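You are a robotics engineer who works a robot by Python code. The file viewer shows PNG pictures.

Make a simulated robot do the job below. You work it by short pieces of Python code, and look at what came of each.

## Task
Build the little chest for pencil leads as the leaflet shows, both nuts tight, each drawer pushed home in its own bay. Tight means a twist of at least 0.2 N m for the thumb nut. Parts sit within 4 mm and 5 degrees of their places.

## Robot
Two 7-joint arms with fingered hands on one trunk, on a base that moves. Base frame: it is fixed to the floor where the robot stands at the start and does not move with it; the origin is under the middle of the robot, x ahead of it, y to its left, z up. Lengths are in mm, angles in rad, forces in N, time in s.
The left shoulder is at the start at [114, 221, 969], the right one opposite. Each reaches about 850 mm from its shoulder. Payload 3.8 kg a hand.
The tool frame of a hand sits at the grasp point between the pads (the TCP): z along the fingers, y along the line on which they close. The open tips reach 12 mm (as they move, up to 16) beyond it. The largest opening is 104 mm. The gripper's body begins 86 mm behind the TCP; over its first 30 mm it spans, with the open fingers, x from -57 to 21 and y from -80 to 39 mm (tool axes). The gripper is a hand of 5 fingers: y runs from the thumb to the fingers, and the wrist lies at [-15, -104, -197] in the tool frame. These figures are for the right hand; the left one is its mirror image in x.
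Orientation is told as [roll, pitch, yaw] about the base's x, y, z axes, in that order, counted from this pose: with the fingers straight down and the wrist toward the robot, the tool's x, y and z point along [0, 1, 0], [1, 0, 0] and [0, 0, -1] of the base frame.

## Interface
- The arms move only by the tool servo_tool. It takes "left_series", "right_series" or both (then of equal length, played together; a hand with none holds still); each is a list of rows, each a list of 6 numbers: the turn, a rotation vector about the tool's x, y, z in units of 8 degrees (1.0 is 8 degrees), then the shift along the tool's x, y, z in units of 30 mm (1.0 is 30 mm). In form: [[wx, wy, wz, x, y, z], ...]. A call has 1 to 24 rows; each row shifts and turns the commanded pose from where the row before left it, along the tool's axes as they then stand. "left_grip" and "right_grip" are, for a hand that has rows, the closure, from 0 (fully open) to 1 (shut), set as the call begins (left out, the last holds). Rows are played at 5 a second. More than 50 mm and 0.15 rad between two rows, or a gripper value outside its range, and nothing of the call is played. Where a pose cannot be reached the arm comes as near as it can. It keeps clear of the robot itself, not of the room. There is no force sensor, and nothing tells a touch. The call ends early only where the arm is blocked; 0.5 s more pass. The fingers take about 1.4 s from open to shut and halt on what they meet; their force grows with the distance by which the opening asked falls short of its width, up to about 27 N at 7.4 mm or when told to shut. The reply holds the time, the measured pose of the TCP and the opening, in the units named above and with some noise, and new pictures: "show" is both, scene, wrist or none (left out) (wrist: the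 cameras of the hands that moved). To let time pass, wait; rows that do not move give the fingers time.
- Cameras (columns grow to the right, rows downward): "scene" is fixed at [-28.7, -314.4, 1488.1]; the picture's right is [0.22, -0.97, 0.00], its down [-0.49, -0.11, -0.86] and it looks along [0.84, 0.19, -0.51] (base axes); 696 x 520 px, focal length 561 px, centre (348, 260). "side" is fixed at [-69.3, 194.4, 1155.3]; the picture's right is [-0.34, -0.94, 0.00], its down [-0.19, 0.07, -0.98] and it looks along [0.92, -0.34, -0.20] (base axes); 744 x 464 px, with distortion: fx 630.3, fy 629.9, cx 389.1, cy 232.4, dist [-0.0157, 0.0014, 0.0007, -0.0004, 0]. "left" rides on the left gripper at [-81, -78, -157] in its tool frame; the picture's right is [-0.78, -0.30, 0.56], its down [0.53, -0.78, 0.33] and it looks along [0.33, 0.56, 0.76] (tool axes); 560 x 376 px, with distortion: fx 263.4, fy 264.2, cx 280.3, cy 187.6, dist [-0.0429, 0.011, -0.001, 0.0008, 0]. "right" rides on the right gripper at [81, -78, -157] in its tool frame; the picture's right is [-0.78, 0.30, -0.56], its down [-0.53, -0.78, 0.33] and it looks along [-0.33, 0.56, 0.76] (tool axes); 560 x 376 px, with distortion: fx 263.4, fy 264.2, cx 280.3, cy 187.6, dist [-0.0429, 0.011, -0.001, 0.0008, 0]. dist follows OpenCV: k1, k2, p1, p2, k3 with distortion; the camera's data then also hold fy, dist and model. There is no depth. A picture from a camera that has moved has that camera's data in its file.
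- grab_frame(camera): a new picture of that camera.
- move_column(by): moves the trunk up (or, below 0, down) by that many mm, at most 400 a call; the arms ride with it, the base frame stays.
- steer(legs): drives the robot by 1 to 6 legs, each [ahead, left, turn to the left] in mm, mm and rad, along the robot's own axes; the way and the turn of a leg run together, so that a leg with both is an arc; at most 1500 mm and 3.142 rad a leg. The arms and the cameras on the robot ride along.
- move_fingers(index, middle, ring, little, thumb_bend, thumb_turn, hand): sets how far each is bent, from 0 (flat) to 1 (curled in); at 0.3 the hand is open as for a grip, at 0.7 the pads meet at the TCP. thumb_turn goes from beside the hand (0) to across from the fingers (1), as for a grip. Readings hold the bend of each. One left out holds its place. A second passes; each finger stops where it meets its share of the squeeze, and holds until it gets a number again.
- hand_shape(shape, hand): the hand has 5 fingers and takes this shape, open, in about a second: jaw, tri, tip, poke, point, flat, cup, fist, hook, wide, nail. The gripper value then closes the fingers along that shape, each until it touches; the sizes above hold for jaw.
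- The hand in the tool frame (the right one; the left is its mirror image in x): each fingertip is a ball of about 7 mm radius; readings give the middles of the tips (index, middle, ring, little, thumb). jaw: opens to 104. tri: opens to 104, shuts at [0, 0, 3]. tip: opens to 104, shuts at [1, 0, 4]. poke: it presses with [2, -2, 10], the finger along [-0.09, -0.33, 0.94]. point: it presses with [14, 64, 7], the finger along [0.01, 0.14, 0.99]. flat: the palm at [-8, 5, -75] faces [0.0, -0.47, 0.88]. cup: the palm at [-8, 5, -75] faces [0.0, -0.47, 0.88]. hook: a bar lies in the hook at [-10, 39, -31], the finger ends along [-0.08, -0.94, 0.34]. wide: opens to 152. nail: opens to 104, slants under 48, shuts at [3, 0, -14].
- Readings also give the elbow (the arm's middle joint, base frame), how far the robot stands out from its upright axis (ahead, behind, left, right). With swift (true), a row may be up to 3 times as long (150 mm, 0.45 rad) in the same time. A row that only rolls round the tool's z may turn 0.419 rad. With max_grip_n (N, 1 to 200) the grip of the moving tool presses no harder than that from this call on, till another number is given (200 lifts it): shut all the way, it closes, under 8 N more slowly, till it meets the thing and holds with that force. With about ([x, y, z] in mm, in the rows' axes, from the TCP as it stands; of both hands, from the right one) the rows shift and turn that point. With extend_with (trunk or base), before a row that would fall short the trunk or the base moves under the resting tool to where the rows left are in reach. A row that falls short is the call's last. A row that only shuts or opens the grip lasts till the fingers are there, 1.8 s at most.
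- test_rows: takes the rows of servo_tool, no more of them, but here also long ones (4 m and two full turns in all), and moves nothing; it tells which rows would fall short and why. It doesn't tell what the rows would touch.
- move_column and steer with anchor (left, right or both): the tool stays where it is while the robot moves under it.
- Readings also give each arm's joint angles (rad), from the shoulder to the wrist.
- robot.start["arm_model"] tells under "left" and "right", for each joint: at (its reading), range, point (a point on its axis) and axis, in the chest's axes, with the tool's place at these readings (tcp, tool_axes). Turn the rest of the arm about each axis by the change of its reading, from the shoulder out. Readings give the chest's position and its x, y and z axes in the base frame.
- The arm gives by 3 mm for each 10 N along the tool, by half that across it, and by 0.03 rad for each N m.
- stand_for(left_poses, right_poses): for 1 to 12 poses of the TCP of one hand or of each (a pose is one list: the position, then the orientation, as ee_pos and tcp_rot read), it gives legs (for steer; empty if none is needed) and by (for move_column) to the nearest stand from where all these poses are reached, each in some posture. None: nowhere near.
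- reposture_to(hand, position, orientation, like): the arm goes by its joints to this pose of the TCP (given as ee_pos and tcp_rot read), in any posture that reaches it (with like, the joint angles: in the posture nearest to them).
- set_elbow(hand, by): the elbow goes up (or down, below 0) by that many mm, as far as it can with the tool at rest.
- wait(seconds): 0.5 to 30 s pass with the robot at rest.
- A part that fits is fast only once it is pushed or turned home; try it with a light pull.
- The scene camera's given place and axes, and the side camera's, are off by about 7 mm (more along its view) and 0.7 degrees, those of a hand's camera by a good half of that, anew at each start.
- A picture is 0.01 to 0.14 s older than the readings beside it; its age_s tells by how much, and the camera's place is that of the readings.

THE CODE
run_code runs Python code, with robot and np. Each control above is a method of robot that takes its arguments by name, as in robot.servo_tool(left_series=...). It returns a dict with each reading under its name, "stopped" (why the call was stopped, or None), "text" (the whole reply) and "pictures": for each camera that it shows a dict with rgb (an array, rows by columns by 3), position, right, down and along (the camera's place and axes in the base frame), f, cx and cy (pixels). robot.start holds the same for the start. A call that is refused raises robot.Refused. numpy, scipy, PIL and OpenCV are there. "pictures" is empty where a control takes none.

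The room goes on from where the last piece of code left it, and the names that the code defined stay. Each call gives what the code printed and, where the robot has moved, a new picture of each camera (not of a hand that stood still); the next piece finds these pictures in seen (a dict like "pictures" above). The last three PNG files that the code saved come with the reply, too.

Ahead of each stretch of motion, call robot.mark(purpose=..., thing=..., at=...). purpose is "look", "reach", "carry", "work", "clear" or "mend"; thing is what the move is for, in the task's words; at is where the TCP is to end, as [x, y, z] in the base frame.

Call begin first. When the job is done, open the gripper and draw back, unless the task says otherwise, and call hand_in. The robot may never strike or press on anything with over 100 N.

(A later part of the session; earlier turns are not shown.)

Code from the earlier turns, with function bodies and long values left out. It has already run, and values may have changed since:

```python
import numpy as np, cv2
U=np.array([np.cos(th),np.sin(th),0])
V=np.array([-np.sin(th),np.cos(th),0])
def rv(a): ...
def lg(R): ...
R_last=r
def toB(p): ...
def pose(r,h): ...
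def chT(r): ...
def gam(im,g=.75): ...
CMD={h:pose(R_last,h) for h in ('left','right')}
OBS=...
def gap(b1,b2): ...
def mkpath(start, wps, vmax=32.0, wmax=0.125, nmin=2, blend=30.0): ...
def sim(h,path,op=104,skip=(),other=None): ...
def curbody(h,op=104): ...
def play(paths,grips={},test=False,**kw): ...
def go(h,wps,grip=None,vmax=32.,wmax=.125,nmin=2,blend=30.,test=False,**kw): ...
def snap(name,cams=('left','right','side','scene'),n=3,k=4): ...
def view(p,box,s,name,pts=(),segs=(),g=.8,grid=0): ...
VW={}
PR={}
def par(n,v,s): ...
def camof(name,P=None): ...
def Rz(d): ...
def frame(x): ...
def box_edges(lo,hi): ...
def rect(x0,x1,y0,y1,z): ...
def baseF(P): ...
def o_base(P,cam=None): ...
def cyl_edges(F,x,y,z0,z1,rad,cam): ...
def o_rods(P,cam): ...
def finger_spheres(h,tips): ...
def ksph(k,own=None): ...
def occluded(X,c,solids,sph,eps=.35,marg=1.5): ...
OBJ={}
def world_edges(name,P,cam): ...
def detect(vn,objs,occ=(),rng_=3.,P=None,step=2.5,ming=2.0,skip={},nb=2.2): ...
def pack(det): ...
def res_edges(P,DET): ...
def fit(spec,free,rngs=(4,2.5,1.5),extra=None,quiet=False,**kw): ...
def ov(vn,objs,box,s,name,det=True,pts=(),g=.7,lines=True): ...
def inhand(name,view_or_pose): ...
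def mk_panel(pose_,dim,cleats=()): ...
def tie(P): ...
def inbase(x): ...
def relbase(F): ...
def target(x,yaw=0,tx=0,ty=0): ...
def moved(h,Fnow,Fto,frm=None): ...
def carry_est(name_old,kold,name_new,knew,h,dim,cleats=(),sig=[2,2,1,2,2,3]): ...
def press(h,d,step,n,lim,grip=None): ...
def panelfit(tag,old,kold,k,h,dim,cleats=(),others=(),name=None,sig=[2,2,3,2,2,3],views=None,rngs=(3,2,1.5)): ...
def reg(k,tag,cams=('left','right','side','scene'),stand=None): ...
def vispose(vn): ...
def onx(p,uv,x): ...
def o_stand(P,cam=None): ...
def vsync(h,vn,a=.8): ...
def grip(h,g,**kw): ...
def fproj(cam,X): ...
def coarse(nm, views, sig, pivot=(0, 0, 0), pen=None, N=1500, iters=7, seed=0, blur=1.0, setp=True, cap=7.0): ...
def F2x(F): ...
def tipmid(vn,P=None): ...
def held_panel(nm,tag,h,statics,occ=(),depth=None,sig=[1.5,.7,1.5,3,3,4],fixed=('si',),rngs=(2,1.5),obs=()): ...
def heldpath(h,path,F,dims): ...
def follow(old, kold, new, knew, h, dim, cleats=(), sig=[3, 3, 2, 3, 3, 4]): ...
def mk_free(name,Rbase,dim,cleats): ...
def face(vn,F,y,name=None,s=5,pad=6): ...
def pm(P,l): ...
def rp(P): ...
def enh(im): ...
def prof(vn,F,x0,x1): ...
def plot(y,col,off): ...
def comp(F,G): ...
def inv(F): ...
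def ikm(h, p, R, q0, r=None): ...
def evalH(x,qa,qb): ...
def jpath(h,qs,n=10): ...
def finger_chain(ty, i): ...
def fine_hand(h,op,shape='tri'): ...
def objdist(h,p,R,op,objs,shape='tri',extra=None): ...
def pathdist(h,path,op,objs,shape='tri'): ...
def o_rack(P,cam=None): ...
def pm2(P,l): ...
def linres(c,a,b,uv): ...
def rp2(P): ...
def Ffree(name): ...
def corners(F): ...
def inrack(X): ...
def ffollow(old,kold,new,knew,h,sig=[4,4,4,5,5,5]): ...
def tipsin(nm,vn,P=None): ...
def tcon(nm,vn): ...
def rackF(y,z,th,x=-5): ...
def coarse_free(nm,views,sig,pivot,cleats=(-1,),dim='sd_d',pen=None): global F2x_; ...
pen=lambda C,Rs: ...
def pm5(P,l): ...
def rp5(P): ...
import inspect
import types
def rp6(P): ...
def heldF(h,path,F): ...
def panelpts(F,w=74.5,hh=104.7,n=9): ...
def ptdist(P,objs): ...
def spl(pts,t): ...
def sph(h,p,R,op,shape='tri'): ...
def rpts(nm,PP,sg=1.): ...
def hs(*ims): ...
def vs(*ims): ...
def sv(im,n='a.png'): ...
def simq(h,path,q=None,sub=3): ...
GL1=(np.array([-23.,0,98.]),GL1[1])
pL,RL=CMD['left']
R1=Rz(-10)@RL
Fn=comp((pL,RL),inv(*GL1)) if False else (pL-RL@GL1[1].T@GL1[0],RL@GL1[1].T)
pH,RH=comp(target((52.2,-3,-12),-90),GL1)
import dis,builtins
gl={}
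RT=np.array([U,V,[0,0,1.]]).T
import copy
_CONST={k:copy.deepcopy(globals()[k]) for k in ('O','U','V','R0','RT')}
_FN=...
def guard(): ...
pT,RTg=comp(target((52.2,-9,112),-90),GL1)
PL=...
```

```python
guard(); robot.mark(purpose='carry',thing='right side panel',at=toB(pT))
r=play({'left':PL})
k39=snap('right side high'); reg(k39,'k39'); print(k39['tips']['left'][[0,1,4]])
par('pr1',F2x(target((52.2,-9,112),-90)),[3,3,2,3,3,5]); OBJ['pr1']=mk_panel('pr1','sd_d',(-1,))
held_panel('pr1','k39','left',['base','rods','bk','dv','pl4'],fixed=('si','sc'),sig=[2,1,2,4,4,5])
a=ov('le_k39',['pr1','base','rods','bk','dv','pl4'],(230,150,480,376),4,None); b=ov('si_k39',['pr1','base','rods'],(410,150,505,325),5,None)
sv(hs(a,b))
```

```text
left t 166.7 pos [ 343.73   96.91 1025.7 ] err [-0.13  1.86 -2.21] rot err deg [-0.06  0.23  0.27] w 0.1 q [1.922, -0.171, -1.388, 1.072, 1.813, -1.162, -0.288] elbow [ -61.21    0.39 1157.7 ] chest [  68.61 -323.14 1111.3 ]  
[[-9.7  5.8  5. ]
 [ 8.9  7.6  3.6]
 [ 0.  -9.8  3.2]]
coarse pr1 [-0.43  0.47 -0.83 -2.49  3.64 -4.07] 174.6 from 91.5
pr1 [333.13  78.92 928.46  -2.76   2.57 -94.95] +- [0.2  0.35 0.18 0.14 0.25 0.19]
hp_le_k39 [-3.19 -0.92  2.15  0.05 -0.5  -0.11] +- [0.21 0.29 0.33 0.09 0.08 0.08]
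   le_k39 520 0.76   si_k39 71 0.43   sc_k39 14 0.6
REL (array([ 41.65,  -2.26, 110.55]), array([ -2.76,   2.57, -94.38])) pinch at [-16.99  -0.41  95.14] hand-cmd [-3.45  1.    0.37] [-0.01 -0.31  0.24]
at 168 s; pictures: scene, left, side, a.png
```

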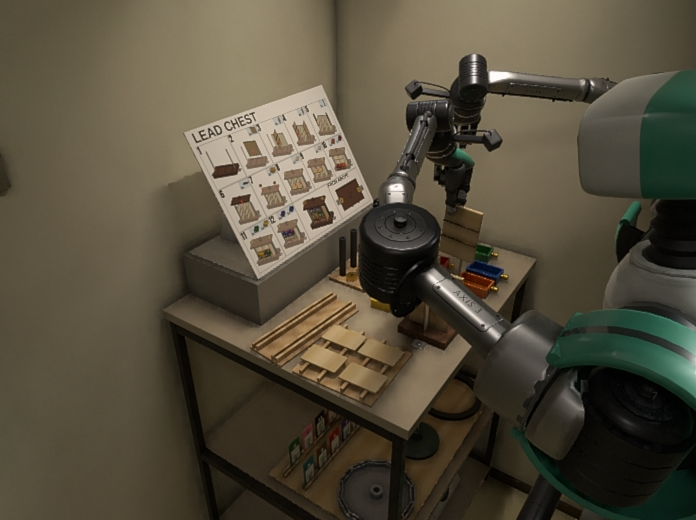

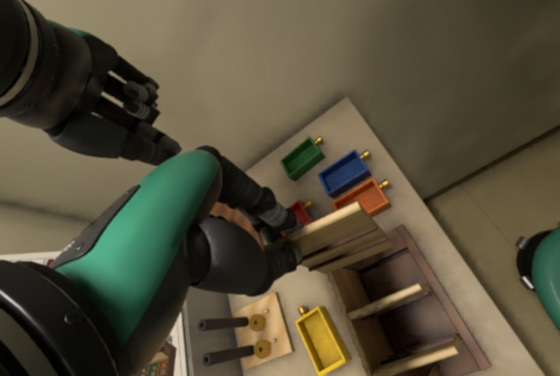

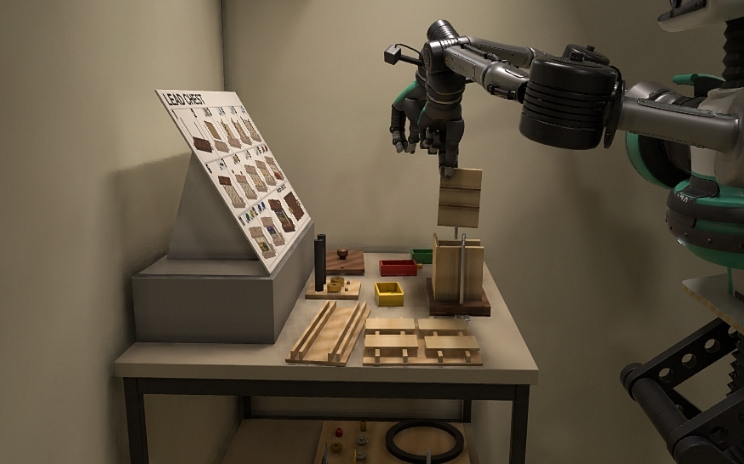

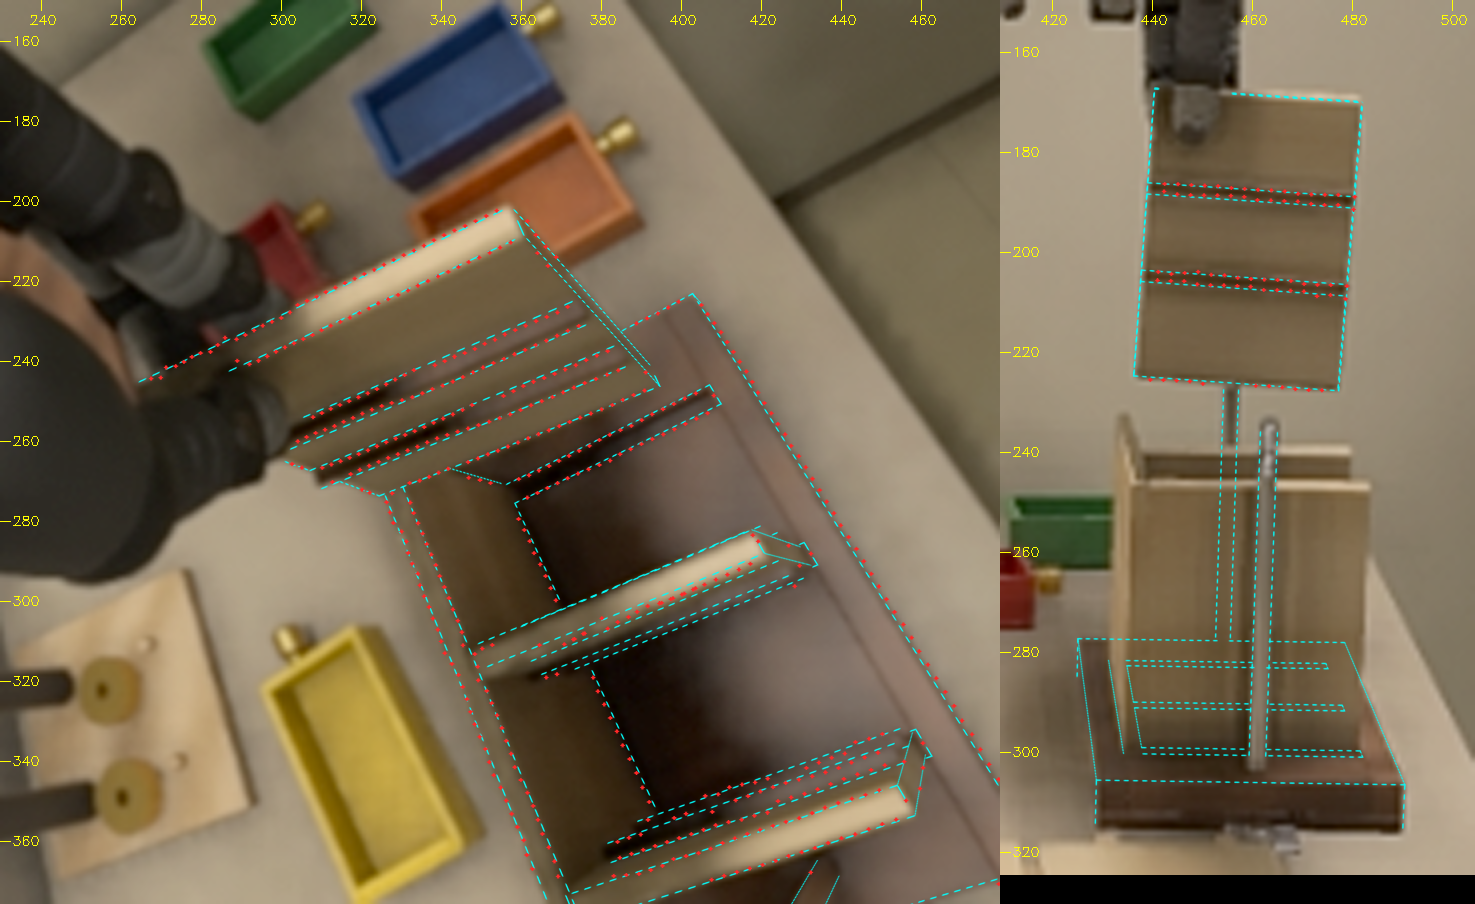

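```python
guard(); vsync('left','le_k39',1.); Fp=frame(PR['pr1'])
w=[moved('left',Fp,target(x,-90)) for x in ((51.5,-8,104),(52,-8,45),(52.2,-4.5,20),(52.2,-4.2,5))]
PL=mkpath(CMD['left'],w,vmax=14,wmax=.04,blend=4); print(len(PL),pathdist('left',PL,2,['rods','bk','dv']))
robot.mark(purpose='carry',thing='right side panel',at=toB(w[-1][0]))
r=play({'left':PL})
k40=snap('right side low',n=2); reg(k40,'k40'); print(k40['tips']['left'][[0,1,4]])
par('pr2',F2x(target((52.2,-4.2,5),-90)),[2,2,1.5,2,2,2]); OBJ['pr2']=mk_panel('pr2','sd_d',(-1,))
held_panel('pr2','k40','left',['base','rods','bk','dv','pl4'],fixed=('si',),sig=[1.5,.7,1,2,2,2])
a=ov('le_k40',['pr2','base','rods','bk','dv','pl4'],(250,170,480,376),5,None); b=ov('si_k40',['pr2'],(420,200,505,325),7,None)
sv(hs(a,b))
```

```text
12 {'rods': (4.8, 9), 'bk': (2.4, 11), 'dv': (32.0, 11)}
left t 170.9 pos [347.02  98.68 921.1 ] err [ 2.14 -0.33 -0.91] rot err deg [-0.33  0.49 -0.43] w 0.1 q [1.805, -0.11, -1.6, 1.176, 1.826, -0.892, -0.236] elbow [ -78.9   10.  1114.8] chest [  68.55 -323.26 1111.3 ]  
[[-9.7  5.8  5. ]
 [ 8.9  7.6  3.6]
 [ 0.  -9.8  3.2]]
coarse pr2 [ 0.6  -0.3  -0.78  0.03  0.88 -0.15] 85.7 from 80.1
pr2 [344.28  76.43 822.77  -0.06   0.31 -90.96] +- [0.24 0.74 0.54 0.16 0.47 0.28]
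hp_le_k40 [-0.24 -0.21 -0.7  -0.   -0.17 -0.27] +- [0.07 0.13 0.26 0.09 0.07 0.08]
   le_k40 527 0.63   si_k40 4 0.63
REL (array([52.83, -4.62,  4.86]), array([ -0.06,   0.31, -90.33])) pinch at [-17.45   0.45  93.78] hand-cmd [ 1.77 -0.49 -1.45] [-0.34  0.32 -0.7 ]
at 172 s; pictures: scene, left, side, a.png
```

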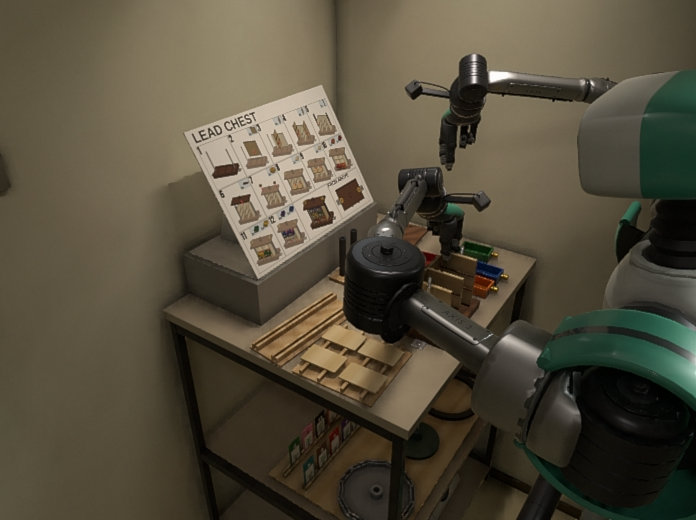

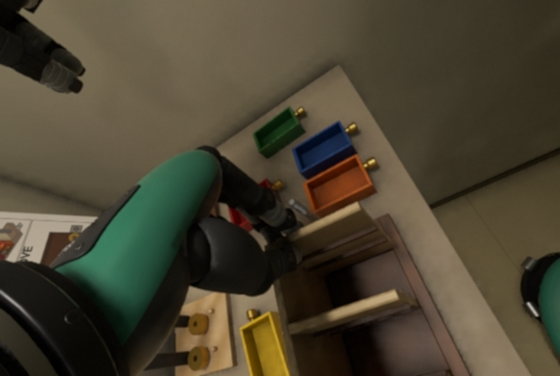

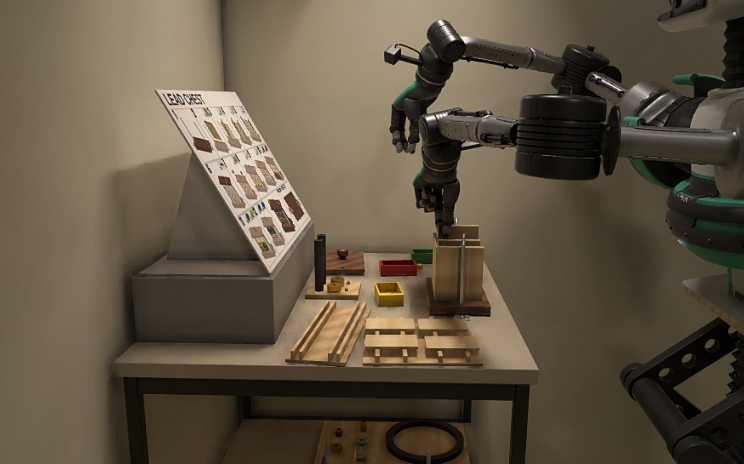

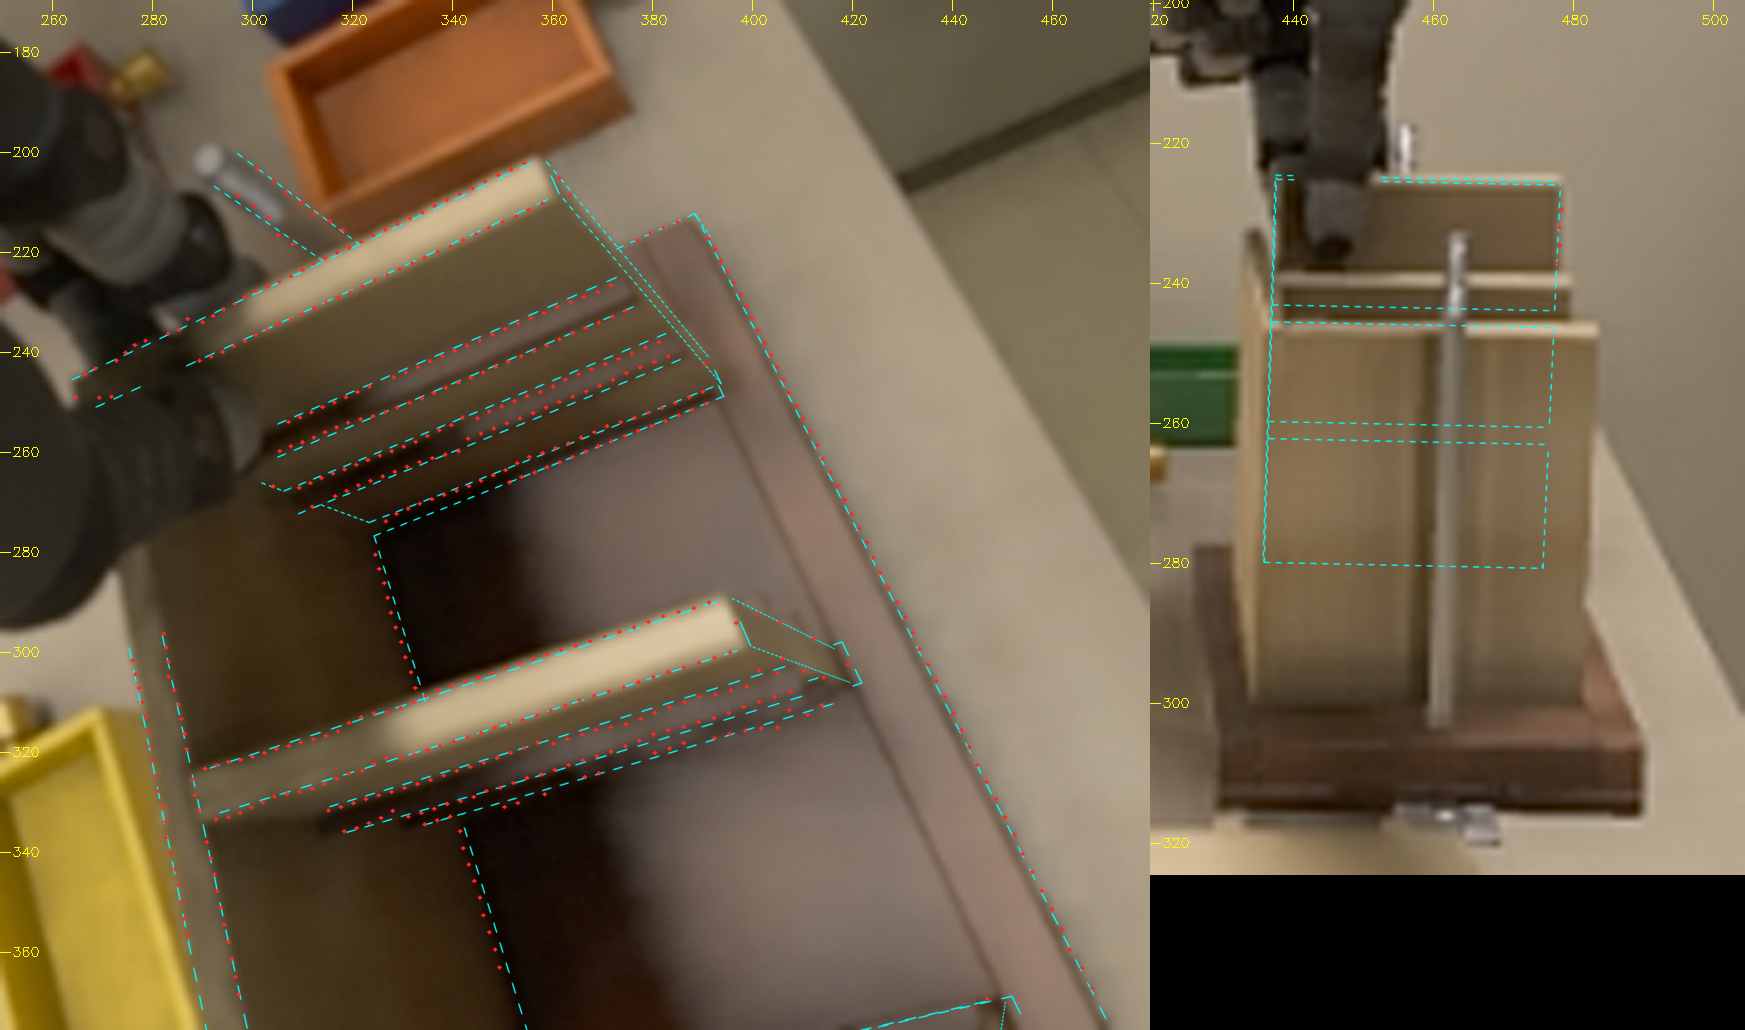

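```python
guard(); vsync('left','le_k40',1.); Fp=frame(PR['pr2'])
w1=moved('left',Fp,target((52.2,-2.9,2.5),-90)); w2=moved('left',Fp,target((52.2,-2.9,-4),-90))
robot.mark(purpose='carry',thing='right side panel',at=toB(w2[0]))
r=play({'left':[w1,w1,(w1[0]*.5+w2[0]*.5,w2[1]),w2]})
k41=snap('right side entered',n=1); reg(k41,'k41'); print(k41['tips']['left'][[0,1,4]])
par('pr3',F2x(target((52.2,-2.9,-4),-90)),[2,2,2.5,2,2,2]); OBJ['pr3']=mk_panel('pr3','sd_d',(-1,))
held_panel('pr3','k41','left',['base','rods','bk','dv','pl4'],fixed=('si',),sig=[1,.7,2,1.5,1.5,1.5])
a=ov('le_k41',['pr3'],(250,170,450,340),5,None,lines=False,det=False); b=ov('si_k41',['pr3'],(420,200,505,325),7,None)
sv(hs(a,b))
```

```text
left t 173.0 pos [345.25  99.4  912.7 ] err [-0.56 -1.39  1.12] rot err deg [0.26 0.17 0.45] w 0.1 q [1.792, -0.106, -1.609, 1.178, 1.815, -0.88, -0.232] elbow [ -79.53    9.13 1110.  ] chest [  68.64 -323.23 1111.3 ]  
[[-9.7  5.8  5. ]
 [ 8.9  7.6  3.6]
 [ 0.  -9.8  3.2]]
coarse pr3 [ 0.06  0.31 -0.38  0.99  1.01  1.23] 75.3 from 73.1
pr3 [345.1   79.11 814.13   0.69   0.7  -89.72] +- [0.27 0.81 0.62 0.17 0.52 0.3 ]
hp_le_k41 [ 0.19  0.5   0.59 -0.35 -0.02 -0.22] +- [0.07 0.11 0.23 0.08 0.06 0.07]
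   le_k41 499 0.7   si_k41 2 0.21
REL (array([53.61, -1.93, -3.78]), array([  0.69,   0.7 , -89.09])) pinch at [-16.74   0.02  95.19] hand-cmd [-0.42 -0.9   1.81] [-0.09  0.18  0.2 ]
at 174 s; pictures: scene, left, side, a.png
```

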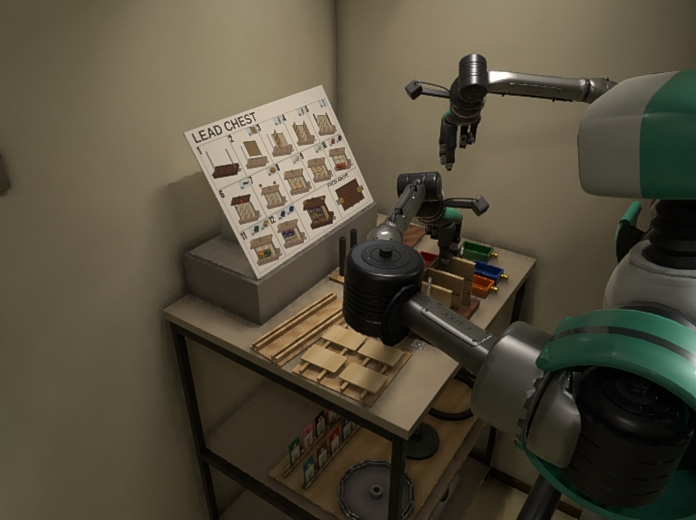

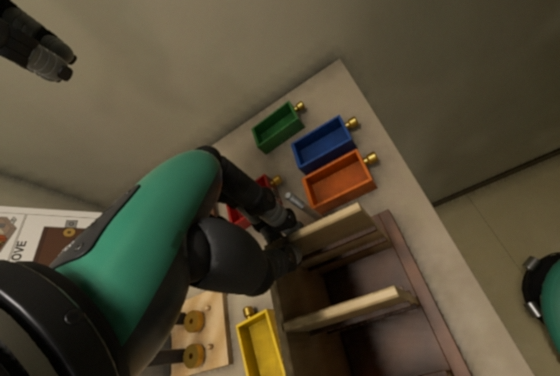

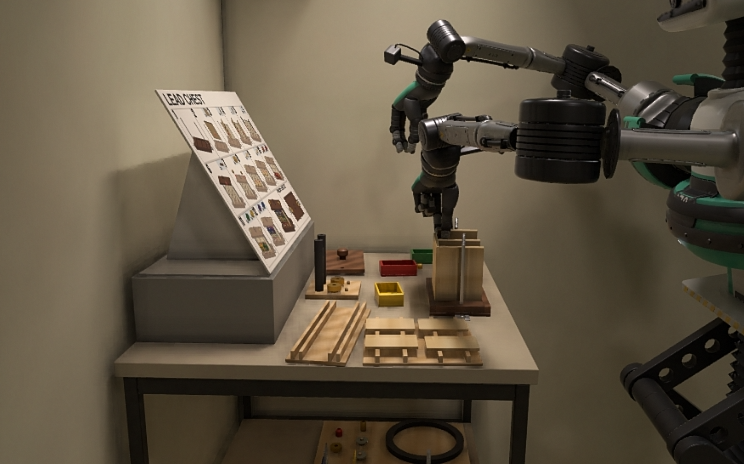

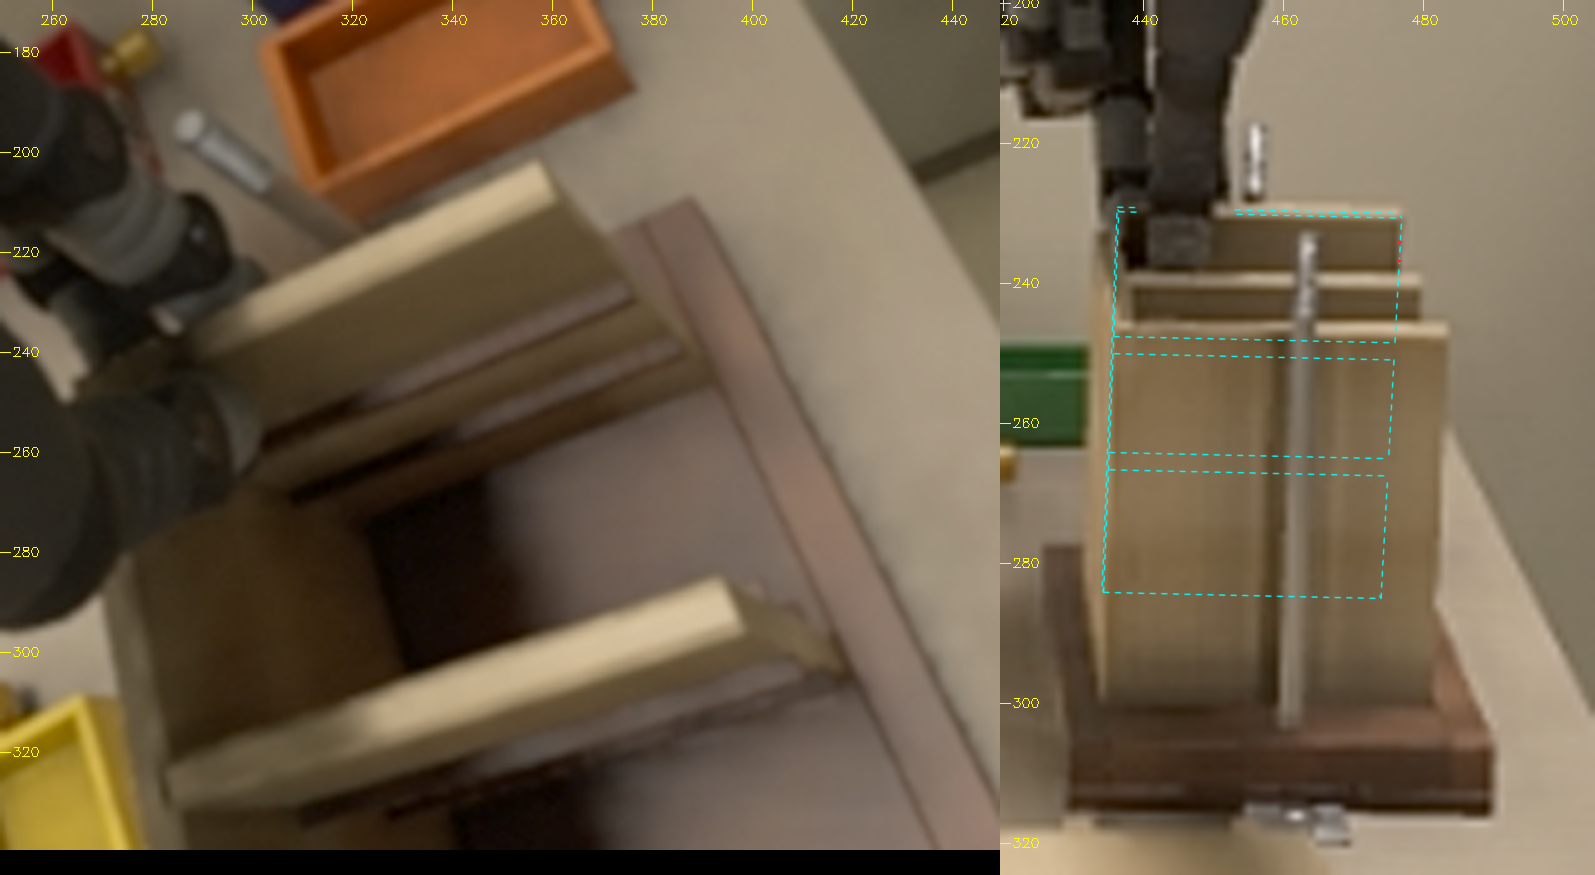

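```python
guard(); pt,Rt=CMD['left']; robot.mark(purpose='work',thing='right side panel',at=toB(pt+[0,0,-9.5]))
r=go('left',[(pt+[0,0,-9.5],Rt)],vmax=3.5)
k42=snap('right side home',n=1); reg(k42,'k42'); print(k42['tips']['left'][[0,1,4]])
par('pr4',F2x(target((52.2,-2.6,-10.4),-90)),[.7,1,2.5,2,2,1]); OBJ['pr4']=mk_panel('pr4','sd_d',(-1,))
fit({'le_k42':(['base','rods','bk','dv','pr4'],['pl4']),'si_k42':(['pr4'],['base','rods','bk','dv','pl4'])},['pr4','hp_le_k42'],rngs=(3,1.5)); print(relbase(frame(PR['pr4'])))
a=ov('le_k42',['pr4'],(250,170,450,340),5,None,lines=False,det=False); b=ov('si_k42',['pr4'],(420,200,505,325),7,None,lines=False,det=False)
sv(hs(a,b))
```

```text
left t 174.8 pos [346.97 101.65 905.4 ] err [1.16 0.86 3.32] rot err deg [0.39 0.   0.63] w 0.1 q [1.777, -0.108, -1.614, 1.173, 1.805, -0.867, -0.234] elbow [ -78.09    8.7  1106.2 ] chest [  68.23 -323.28 1112.3 ]  
[[-9.7  4.9  5.6]
 [ 9.1  6.4  2.8]
 [ 0.  -9.8  3.2]]
pr4 [343.8   78.28 808.34   0.3    0.28 -91.51] +- [0.37 0.85 1.58 0.3  0.54 0.3 ]
hp_le_k42 [-0.8  -1.06 -0.7   0.17 -0.09 -0.34] +- [0.07 0.1  0.2  0.08 0.06 0.07]
   le_k42 519 0.66   si_k42 1 0.43
(array([52.33, -2.78, -9.57]), array([  0.3 ,   0.28, -90.89]))
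at 175 s; pictures: scene, left, side, a.png
```

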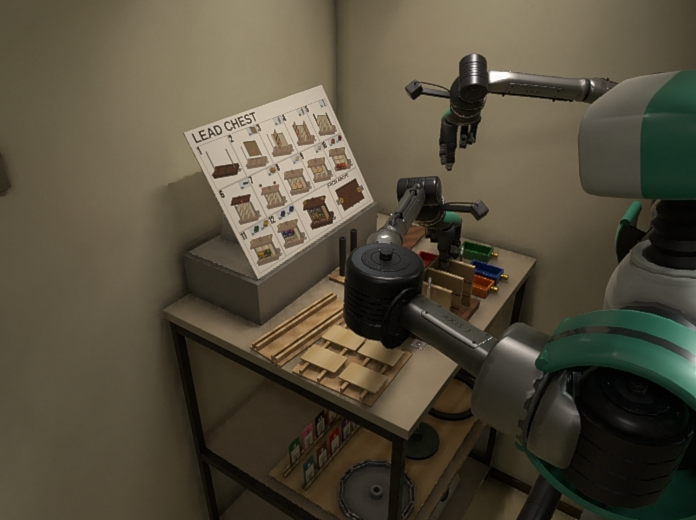

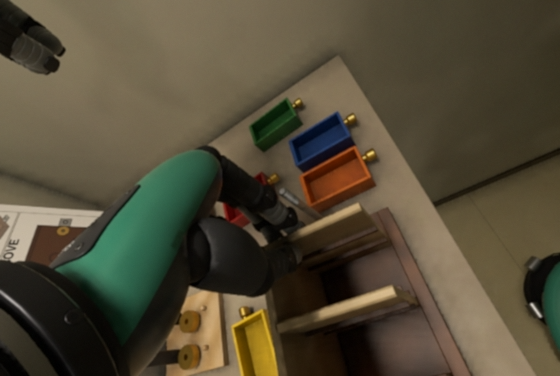

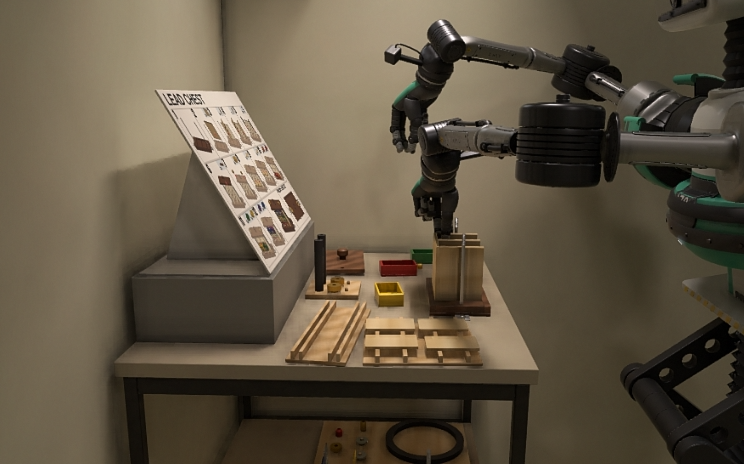

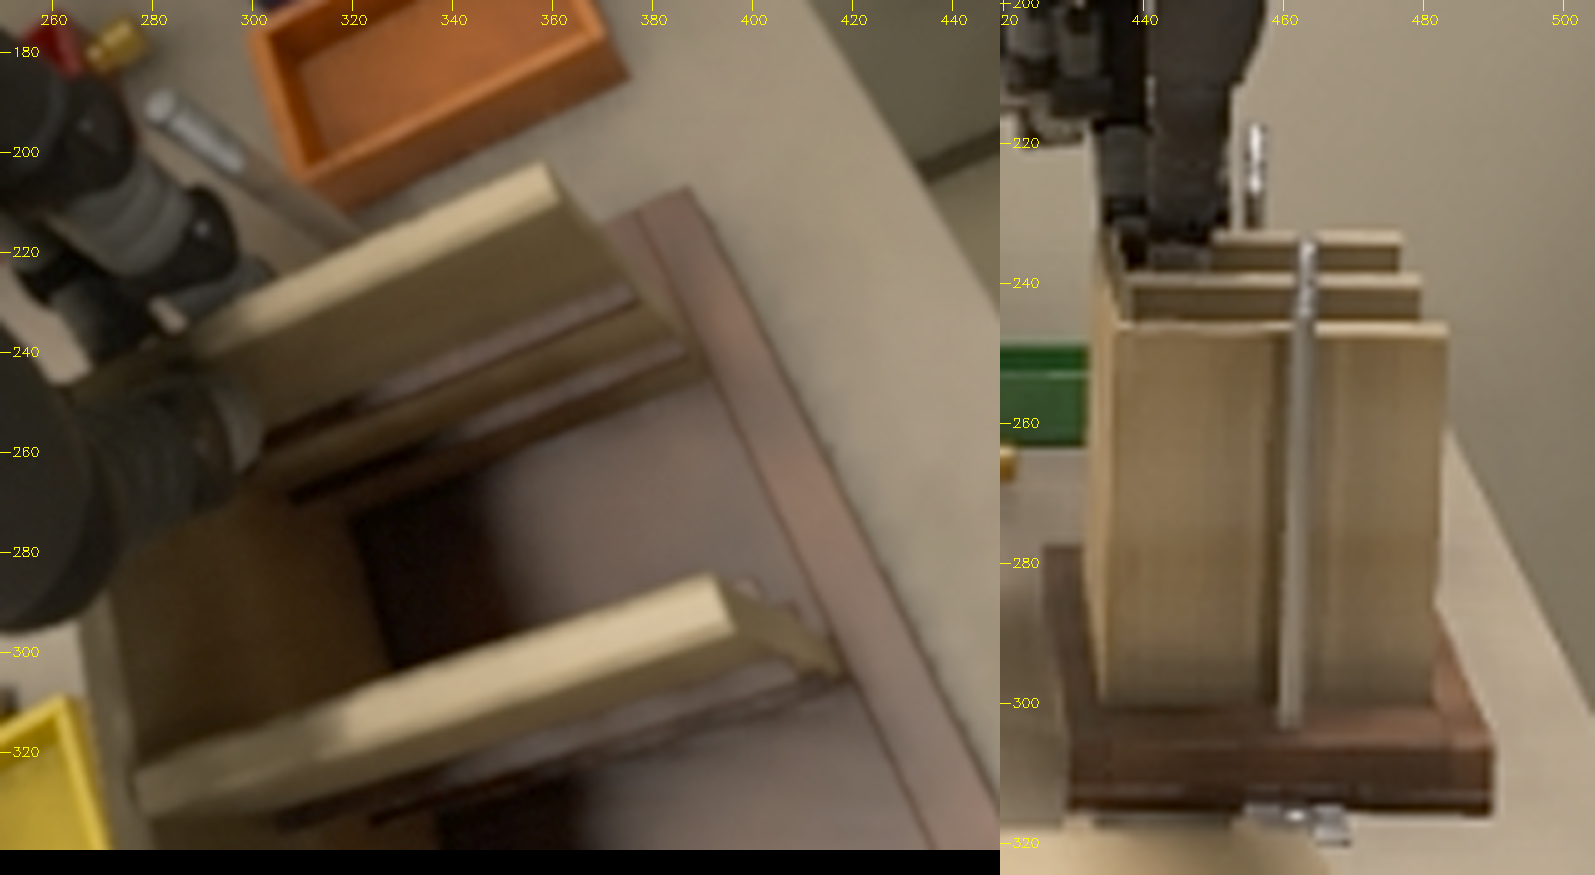

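```python
def leafrect(vn,x0,x1,y0,y1,s=4):
    BL,BR,TL=PR['pt_lfBL'],PR['pt_lfBR'],PR['pt_lfTL']; ex=(BR-BL)/np.linalg.norm(BR-BL); ey=(TL-BL); ey-=ex*(ey@ex); ey/=np.linalg.norm(ey)
    xs=np.arange(x0,x1,1/s); ys=np.arange(y1,y0,-1/s); G=BL+xs[None,:,None]*ex+ys[:,None,None]*ey
    cam=camof(vn); return gam(cv2.remap(cam['rgb'],fproj(cam,G).astype(np.float32),None,cv2.INTER_CUBIC),.8)
print([v for v in VW])
sv(leafrect('le_k30',0,425,0,300,3.5))
sv(hs(view(camof('ri_k37'),(0,0,280,376),3,None,grid=20),view(camof('le_k39'),(180,270,380,376),5,None,grid=20)),'b.png')
```

```text
['sc0', 'sd0', 'lP0', 'lP1', 'lk0', 'rP0', 'rP1', 'rk0', 'lk1', 'le_k2', 'ri_k2', 'si_k2', 'sc_k2', 'le_k3', 'ri_k3', 'si_k3', 'sc_k3', 'le_k4', 'ri_k4', 'si_k4', 'sc_k4', 'le_k1', 'ri_k1', 'si_k1', 'sc_k1', 'le_k5', 'ri_k5', 'si_k5', 'sc_k5', 'le_k6', 'ri_k6', 'si_k6', 'sc_k6', 'le_k7', 'ri_k7', 'si_k7', 'sc_k7', 'le_k8', 'ri_k8', 'si_k8', 'sc_k8', 'le_k9', 'ri_k9', 'si_k9', 'sc_k9', 'le_k10', 'ri_k10', 'si_k10', 'sc_k10', 'le_k11', 'ri_k11', 'si_k11', 'sc_k11', 'le_k12', 'ri_k12', 'si_k12', 'sc_k12', 'le_k13', 'ri_k13', 'si_k13', 'sc_k13', 'le_k14', 'ri_k14', 'si_k14', 'sc_k14', 'le_k15', 'ri_k15', 'si_k15', 'sc_k15', 'le_k16', 'ri_k16', 'si_k16', 'sc_k16', 'le_k17', 'ri_k17', 'si_k17', 'sc_k17', 'le_k18', 'ri_k18', 'si_k18', 'sc_k18', 'le_k19', 'si_k19', 'le_k20', 'si_k20', 'le_k21', 'ri_k21', 'si_k21', 'sc_k21', 'le_k22', 'ri_k22', 'si_k22', 'sc_k22', 'le_k23', 'ri_k23', 'si_k23', 'sc_k23', 'le_k24', 'ri_k24', 'si_k24', 'sc_k24', 'le_k25', 'ri_k25', 'si_k25', 'sc_k25', 'le_k26', 'ri_k26', 'si_k26', 'sc_k26', 'le_k27', 'ri_k27', 'si_k27', 'sc_k27', 'le_k28', 'ri_k28', 'si_k28', 'sc_k28', 'le_k29', 'ri_k29', 'si_k29', 'sc_k29', 'le_k30', 'ri_k30', 'si_k30', 'sc_k30', 'le_k31', 'ri_k31', 'si_k31',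 'sc_k31', 'le_k32', 'ri_k32', 'si_k32', 'sc_k32', 'le_k33', 'ri_k33', 'si_k33', 'sc_k33', 'le_k34', 'ri_k34', 'si_k34', 'sc_k34', 'le_k35', 'ri_k35', 'si_k35', 'sc_k35', 'le_k36', 'ri_k36', 'si_k36', 'sc_k36', 'le_k37', 'ri_k37', 'si_k37', 'sc_k37', 'le_k38', 'ri_k38', 'si_k38', 'sc_k38', 'le_k39', 'ri_k39', 'si_k39', 'sc_k39', 'le_k40', 'ri_k40', 'si_k40', 'sc_k40', 'le_k41', 'ri_k41', 'si_k41', 'sc_k41', 'le_k42', 'ri_k42', 'si_k42', 'sc_k42']
at 175 s; pictures: a.png, b.png
```

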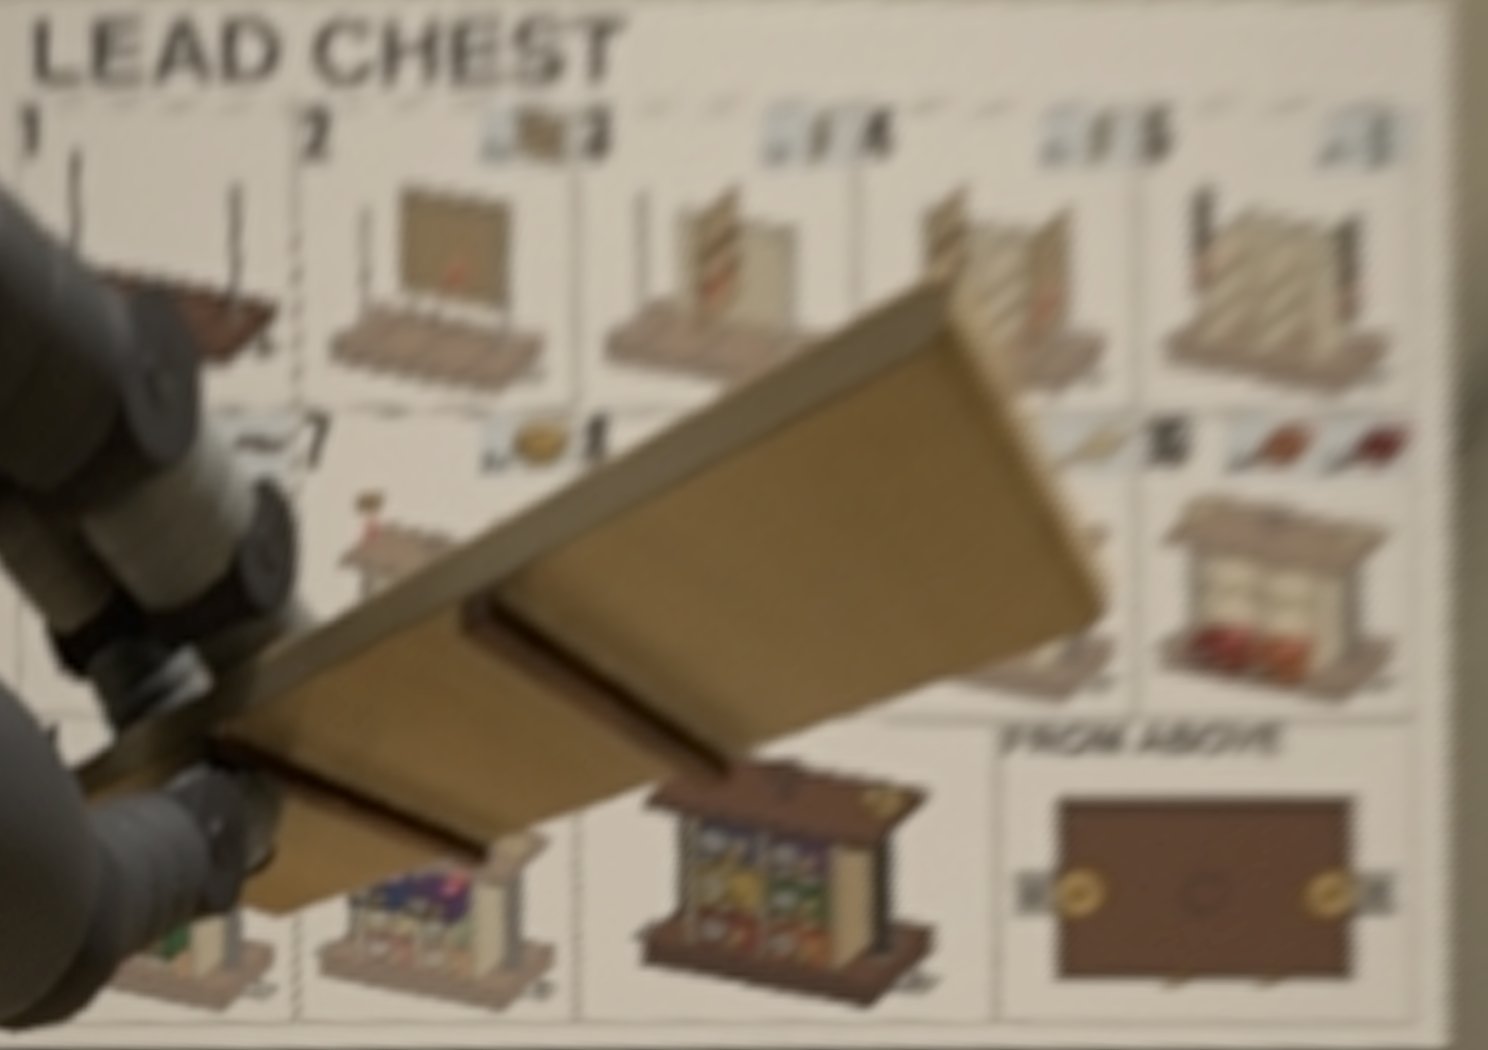

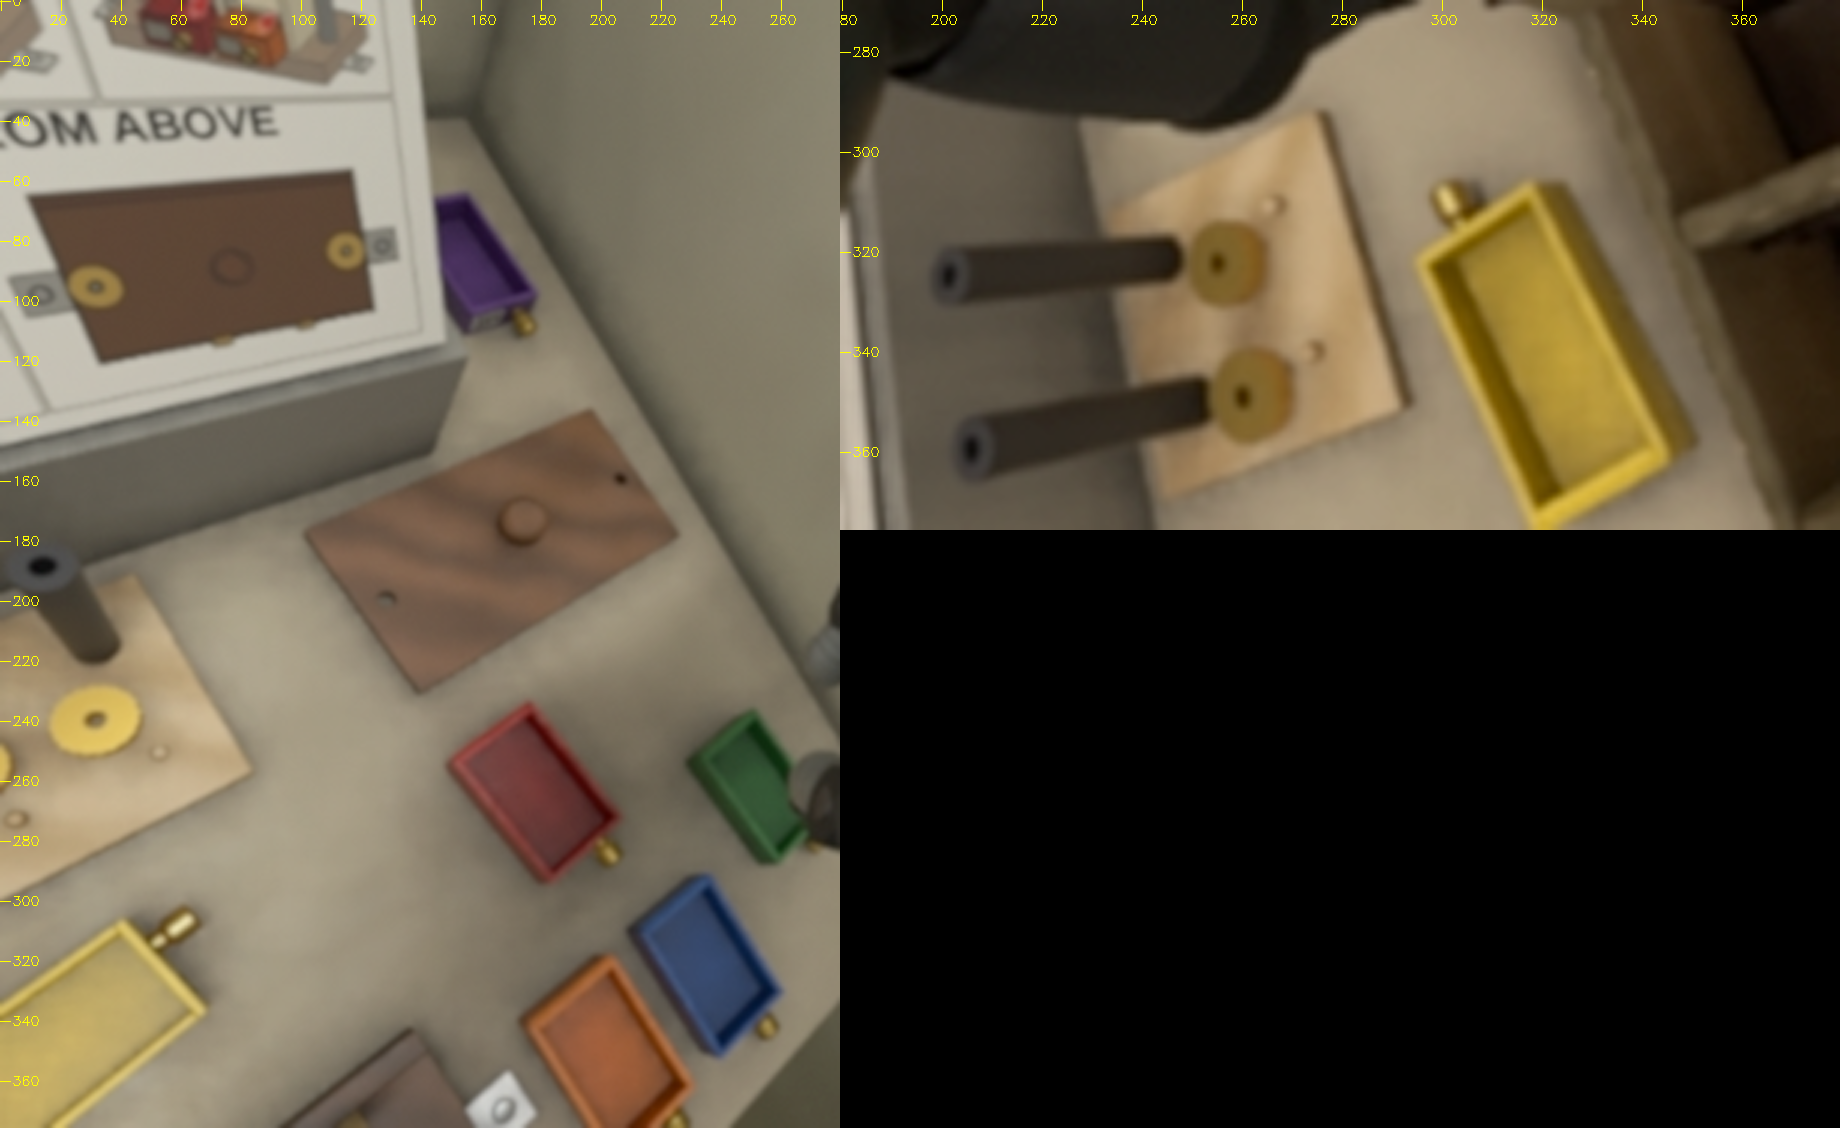

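```python
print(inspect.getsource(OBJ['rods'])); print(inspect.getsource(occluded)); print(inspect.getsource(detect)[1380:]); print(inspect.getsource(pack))
fit({'ri_k37':(['lstand','base'],['bk','dv','pl4'])},['hp_ri_k37'],rngs=(4,2.5))
sv(hs(view(camof('ri_k37'),(90,120,240,245),7,None,grid=10),view(camof('sc_k37'),(360,210,440,265),10,None,grid=10)))
sv(hs(view(camof('ri_k33'),(0,0,130,130),6,None,grid=10),view(camof('ri_k34'),(0,0,210,130),5,None,grid=10)),'b.png')
sv(hs(view(camof('sc_k37'),(325,220,395,300),10,None,grid=10),view(camof('si_k42'),(300,225,380,305),10,None,grid=10)),'c.png')
```

```text
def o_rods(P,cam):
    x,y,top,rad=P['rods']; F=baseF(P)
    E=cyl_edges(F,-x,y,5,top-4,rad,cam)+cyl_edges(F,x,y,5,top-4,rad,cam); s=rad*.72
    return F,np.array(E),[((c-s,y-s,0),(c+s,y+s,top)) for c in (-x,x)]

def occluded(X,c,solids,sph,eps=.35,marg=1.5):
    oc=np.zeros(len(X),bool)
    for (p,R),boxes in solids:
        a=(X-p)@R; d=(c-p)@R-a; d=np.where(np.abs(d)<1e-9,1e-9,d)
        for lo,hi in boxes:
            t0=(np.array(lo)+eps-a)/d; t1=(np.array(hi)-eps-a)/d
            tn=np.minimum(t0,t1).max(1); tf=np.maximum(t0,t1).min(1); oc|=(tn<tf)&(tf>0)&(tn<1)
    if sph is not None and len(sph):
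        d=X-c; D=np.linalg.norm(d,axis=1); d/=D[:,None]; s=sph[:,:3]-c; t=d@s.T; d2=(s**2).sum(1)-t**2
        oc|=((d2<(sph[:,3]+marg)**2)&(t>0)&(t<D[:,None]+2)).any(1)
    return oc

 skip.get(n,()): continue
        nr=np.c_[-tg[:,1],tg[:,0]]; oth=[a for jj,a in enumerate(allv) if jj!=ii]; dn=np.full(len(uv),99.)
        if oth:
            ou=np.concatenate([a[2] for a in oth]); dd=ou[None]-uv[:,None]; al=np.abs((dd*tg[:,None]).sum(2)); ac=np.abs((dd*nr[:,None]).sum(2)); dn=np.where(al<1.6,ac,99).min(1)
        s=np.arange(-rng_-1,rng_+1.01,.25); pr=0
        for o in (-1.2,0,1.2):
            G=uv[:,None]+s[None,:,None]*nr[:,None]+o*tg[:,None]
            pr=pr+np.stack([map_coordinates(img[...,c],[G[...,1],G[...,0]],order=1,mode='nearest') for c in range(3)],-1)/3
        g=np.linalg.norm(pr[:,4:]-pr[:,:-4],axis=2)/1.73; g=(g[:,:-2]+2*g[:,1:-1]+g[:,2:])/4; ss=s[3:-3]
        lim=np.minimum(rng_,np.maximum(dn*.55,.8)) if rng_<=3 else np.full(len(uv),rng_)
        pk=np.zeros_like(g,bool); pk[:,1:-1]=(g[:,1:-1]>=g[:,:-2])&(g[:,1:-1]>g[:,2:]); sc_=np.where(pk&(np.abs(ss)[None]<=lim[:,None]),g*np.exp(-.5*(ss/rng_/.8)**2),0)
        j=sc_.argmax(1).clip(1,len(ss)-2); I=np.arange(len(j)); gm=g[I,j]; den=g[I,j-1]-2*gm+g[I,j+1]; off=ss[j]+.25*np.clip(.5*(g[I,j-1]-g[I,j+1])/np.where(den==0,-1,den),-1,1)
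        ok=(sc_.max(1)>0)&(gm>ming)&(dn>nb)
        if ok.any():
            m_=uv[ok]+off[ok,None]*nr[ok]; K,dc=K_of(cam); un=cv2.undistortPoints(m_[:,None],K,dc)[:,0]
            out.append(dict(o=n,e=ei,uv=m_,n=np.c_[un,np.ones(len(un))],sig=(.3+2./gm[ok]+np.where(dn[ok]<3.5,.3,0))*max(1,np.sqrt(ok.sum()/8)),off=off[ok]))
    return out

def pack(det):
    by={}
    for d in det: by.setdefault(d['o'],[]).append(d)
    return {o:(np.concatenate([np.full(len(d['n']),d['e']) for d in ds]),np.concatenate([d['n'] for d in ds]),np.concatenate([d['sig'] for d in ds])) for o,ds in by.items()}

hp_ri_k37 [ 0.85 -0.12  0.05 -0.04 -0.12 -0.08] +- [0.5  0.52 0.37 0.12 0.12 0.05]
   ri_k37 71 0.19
at 175 s; pictures: a.png, b.png, c.png
```

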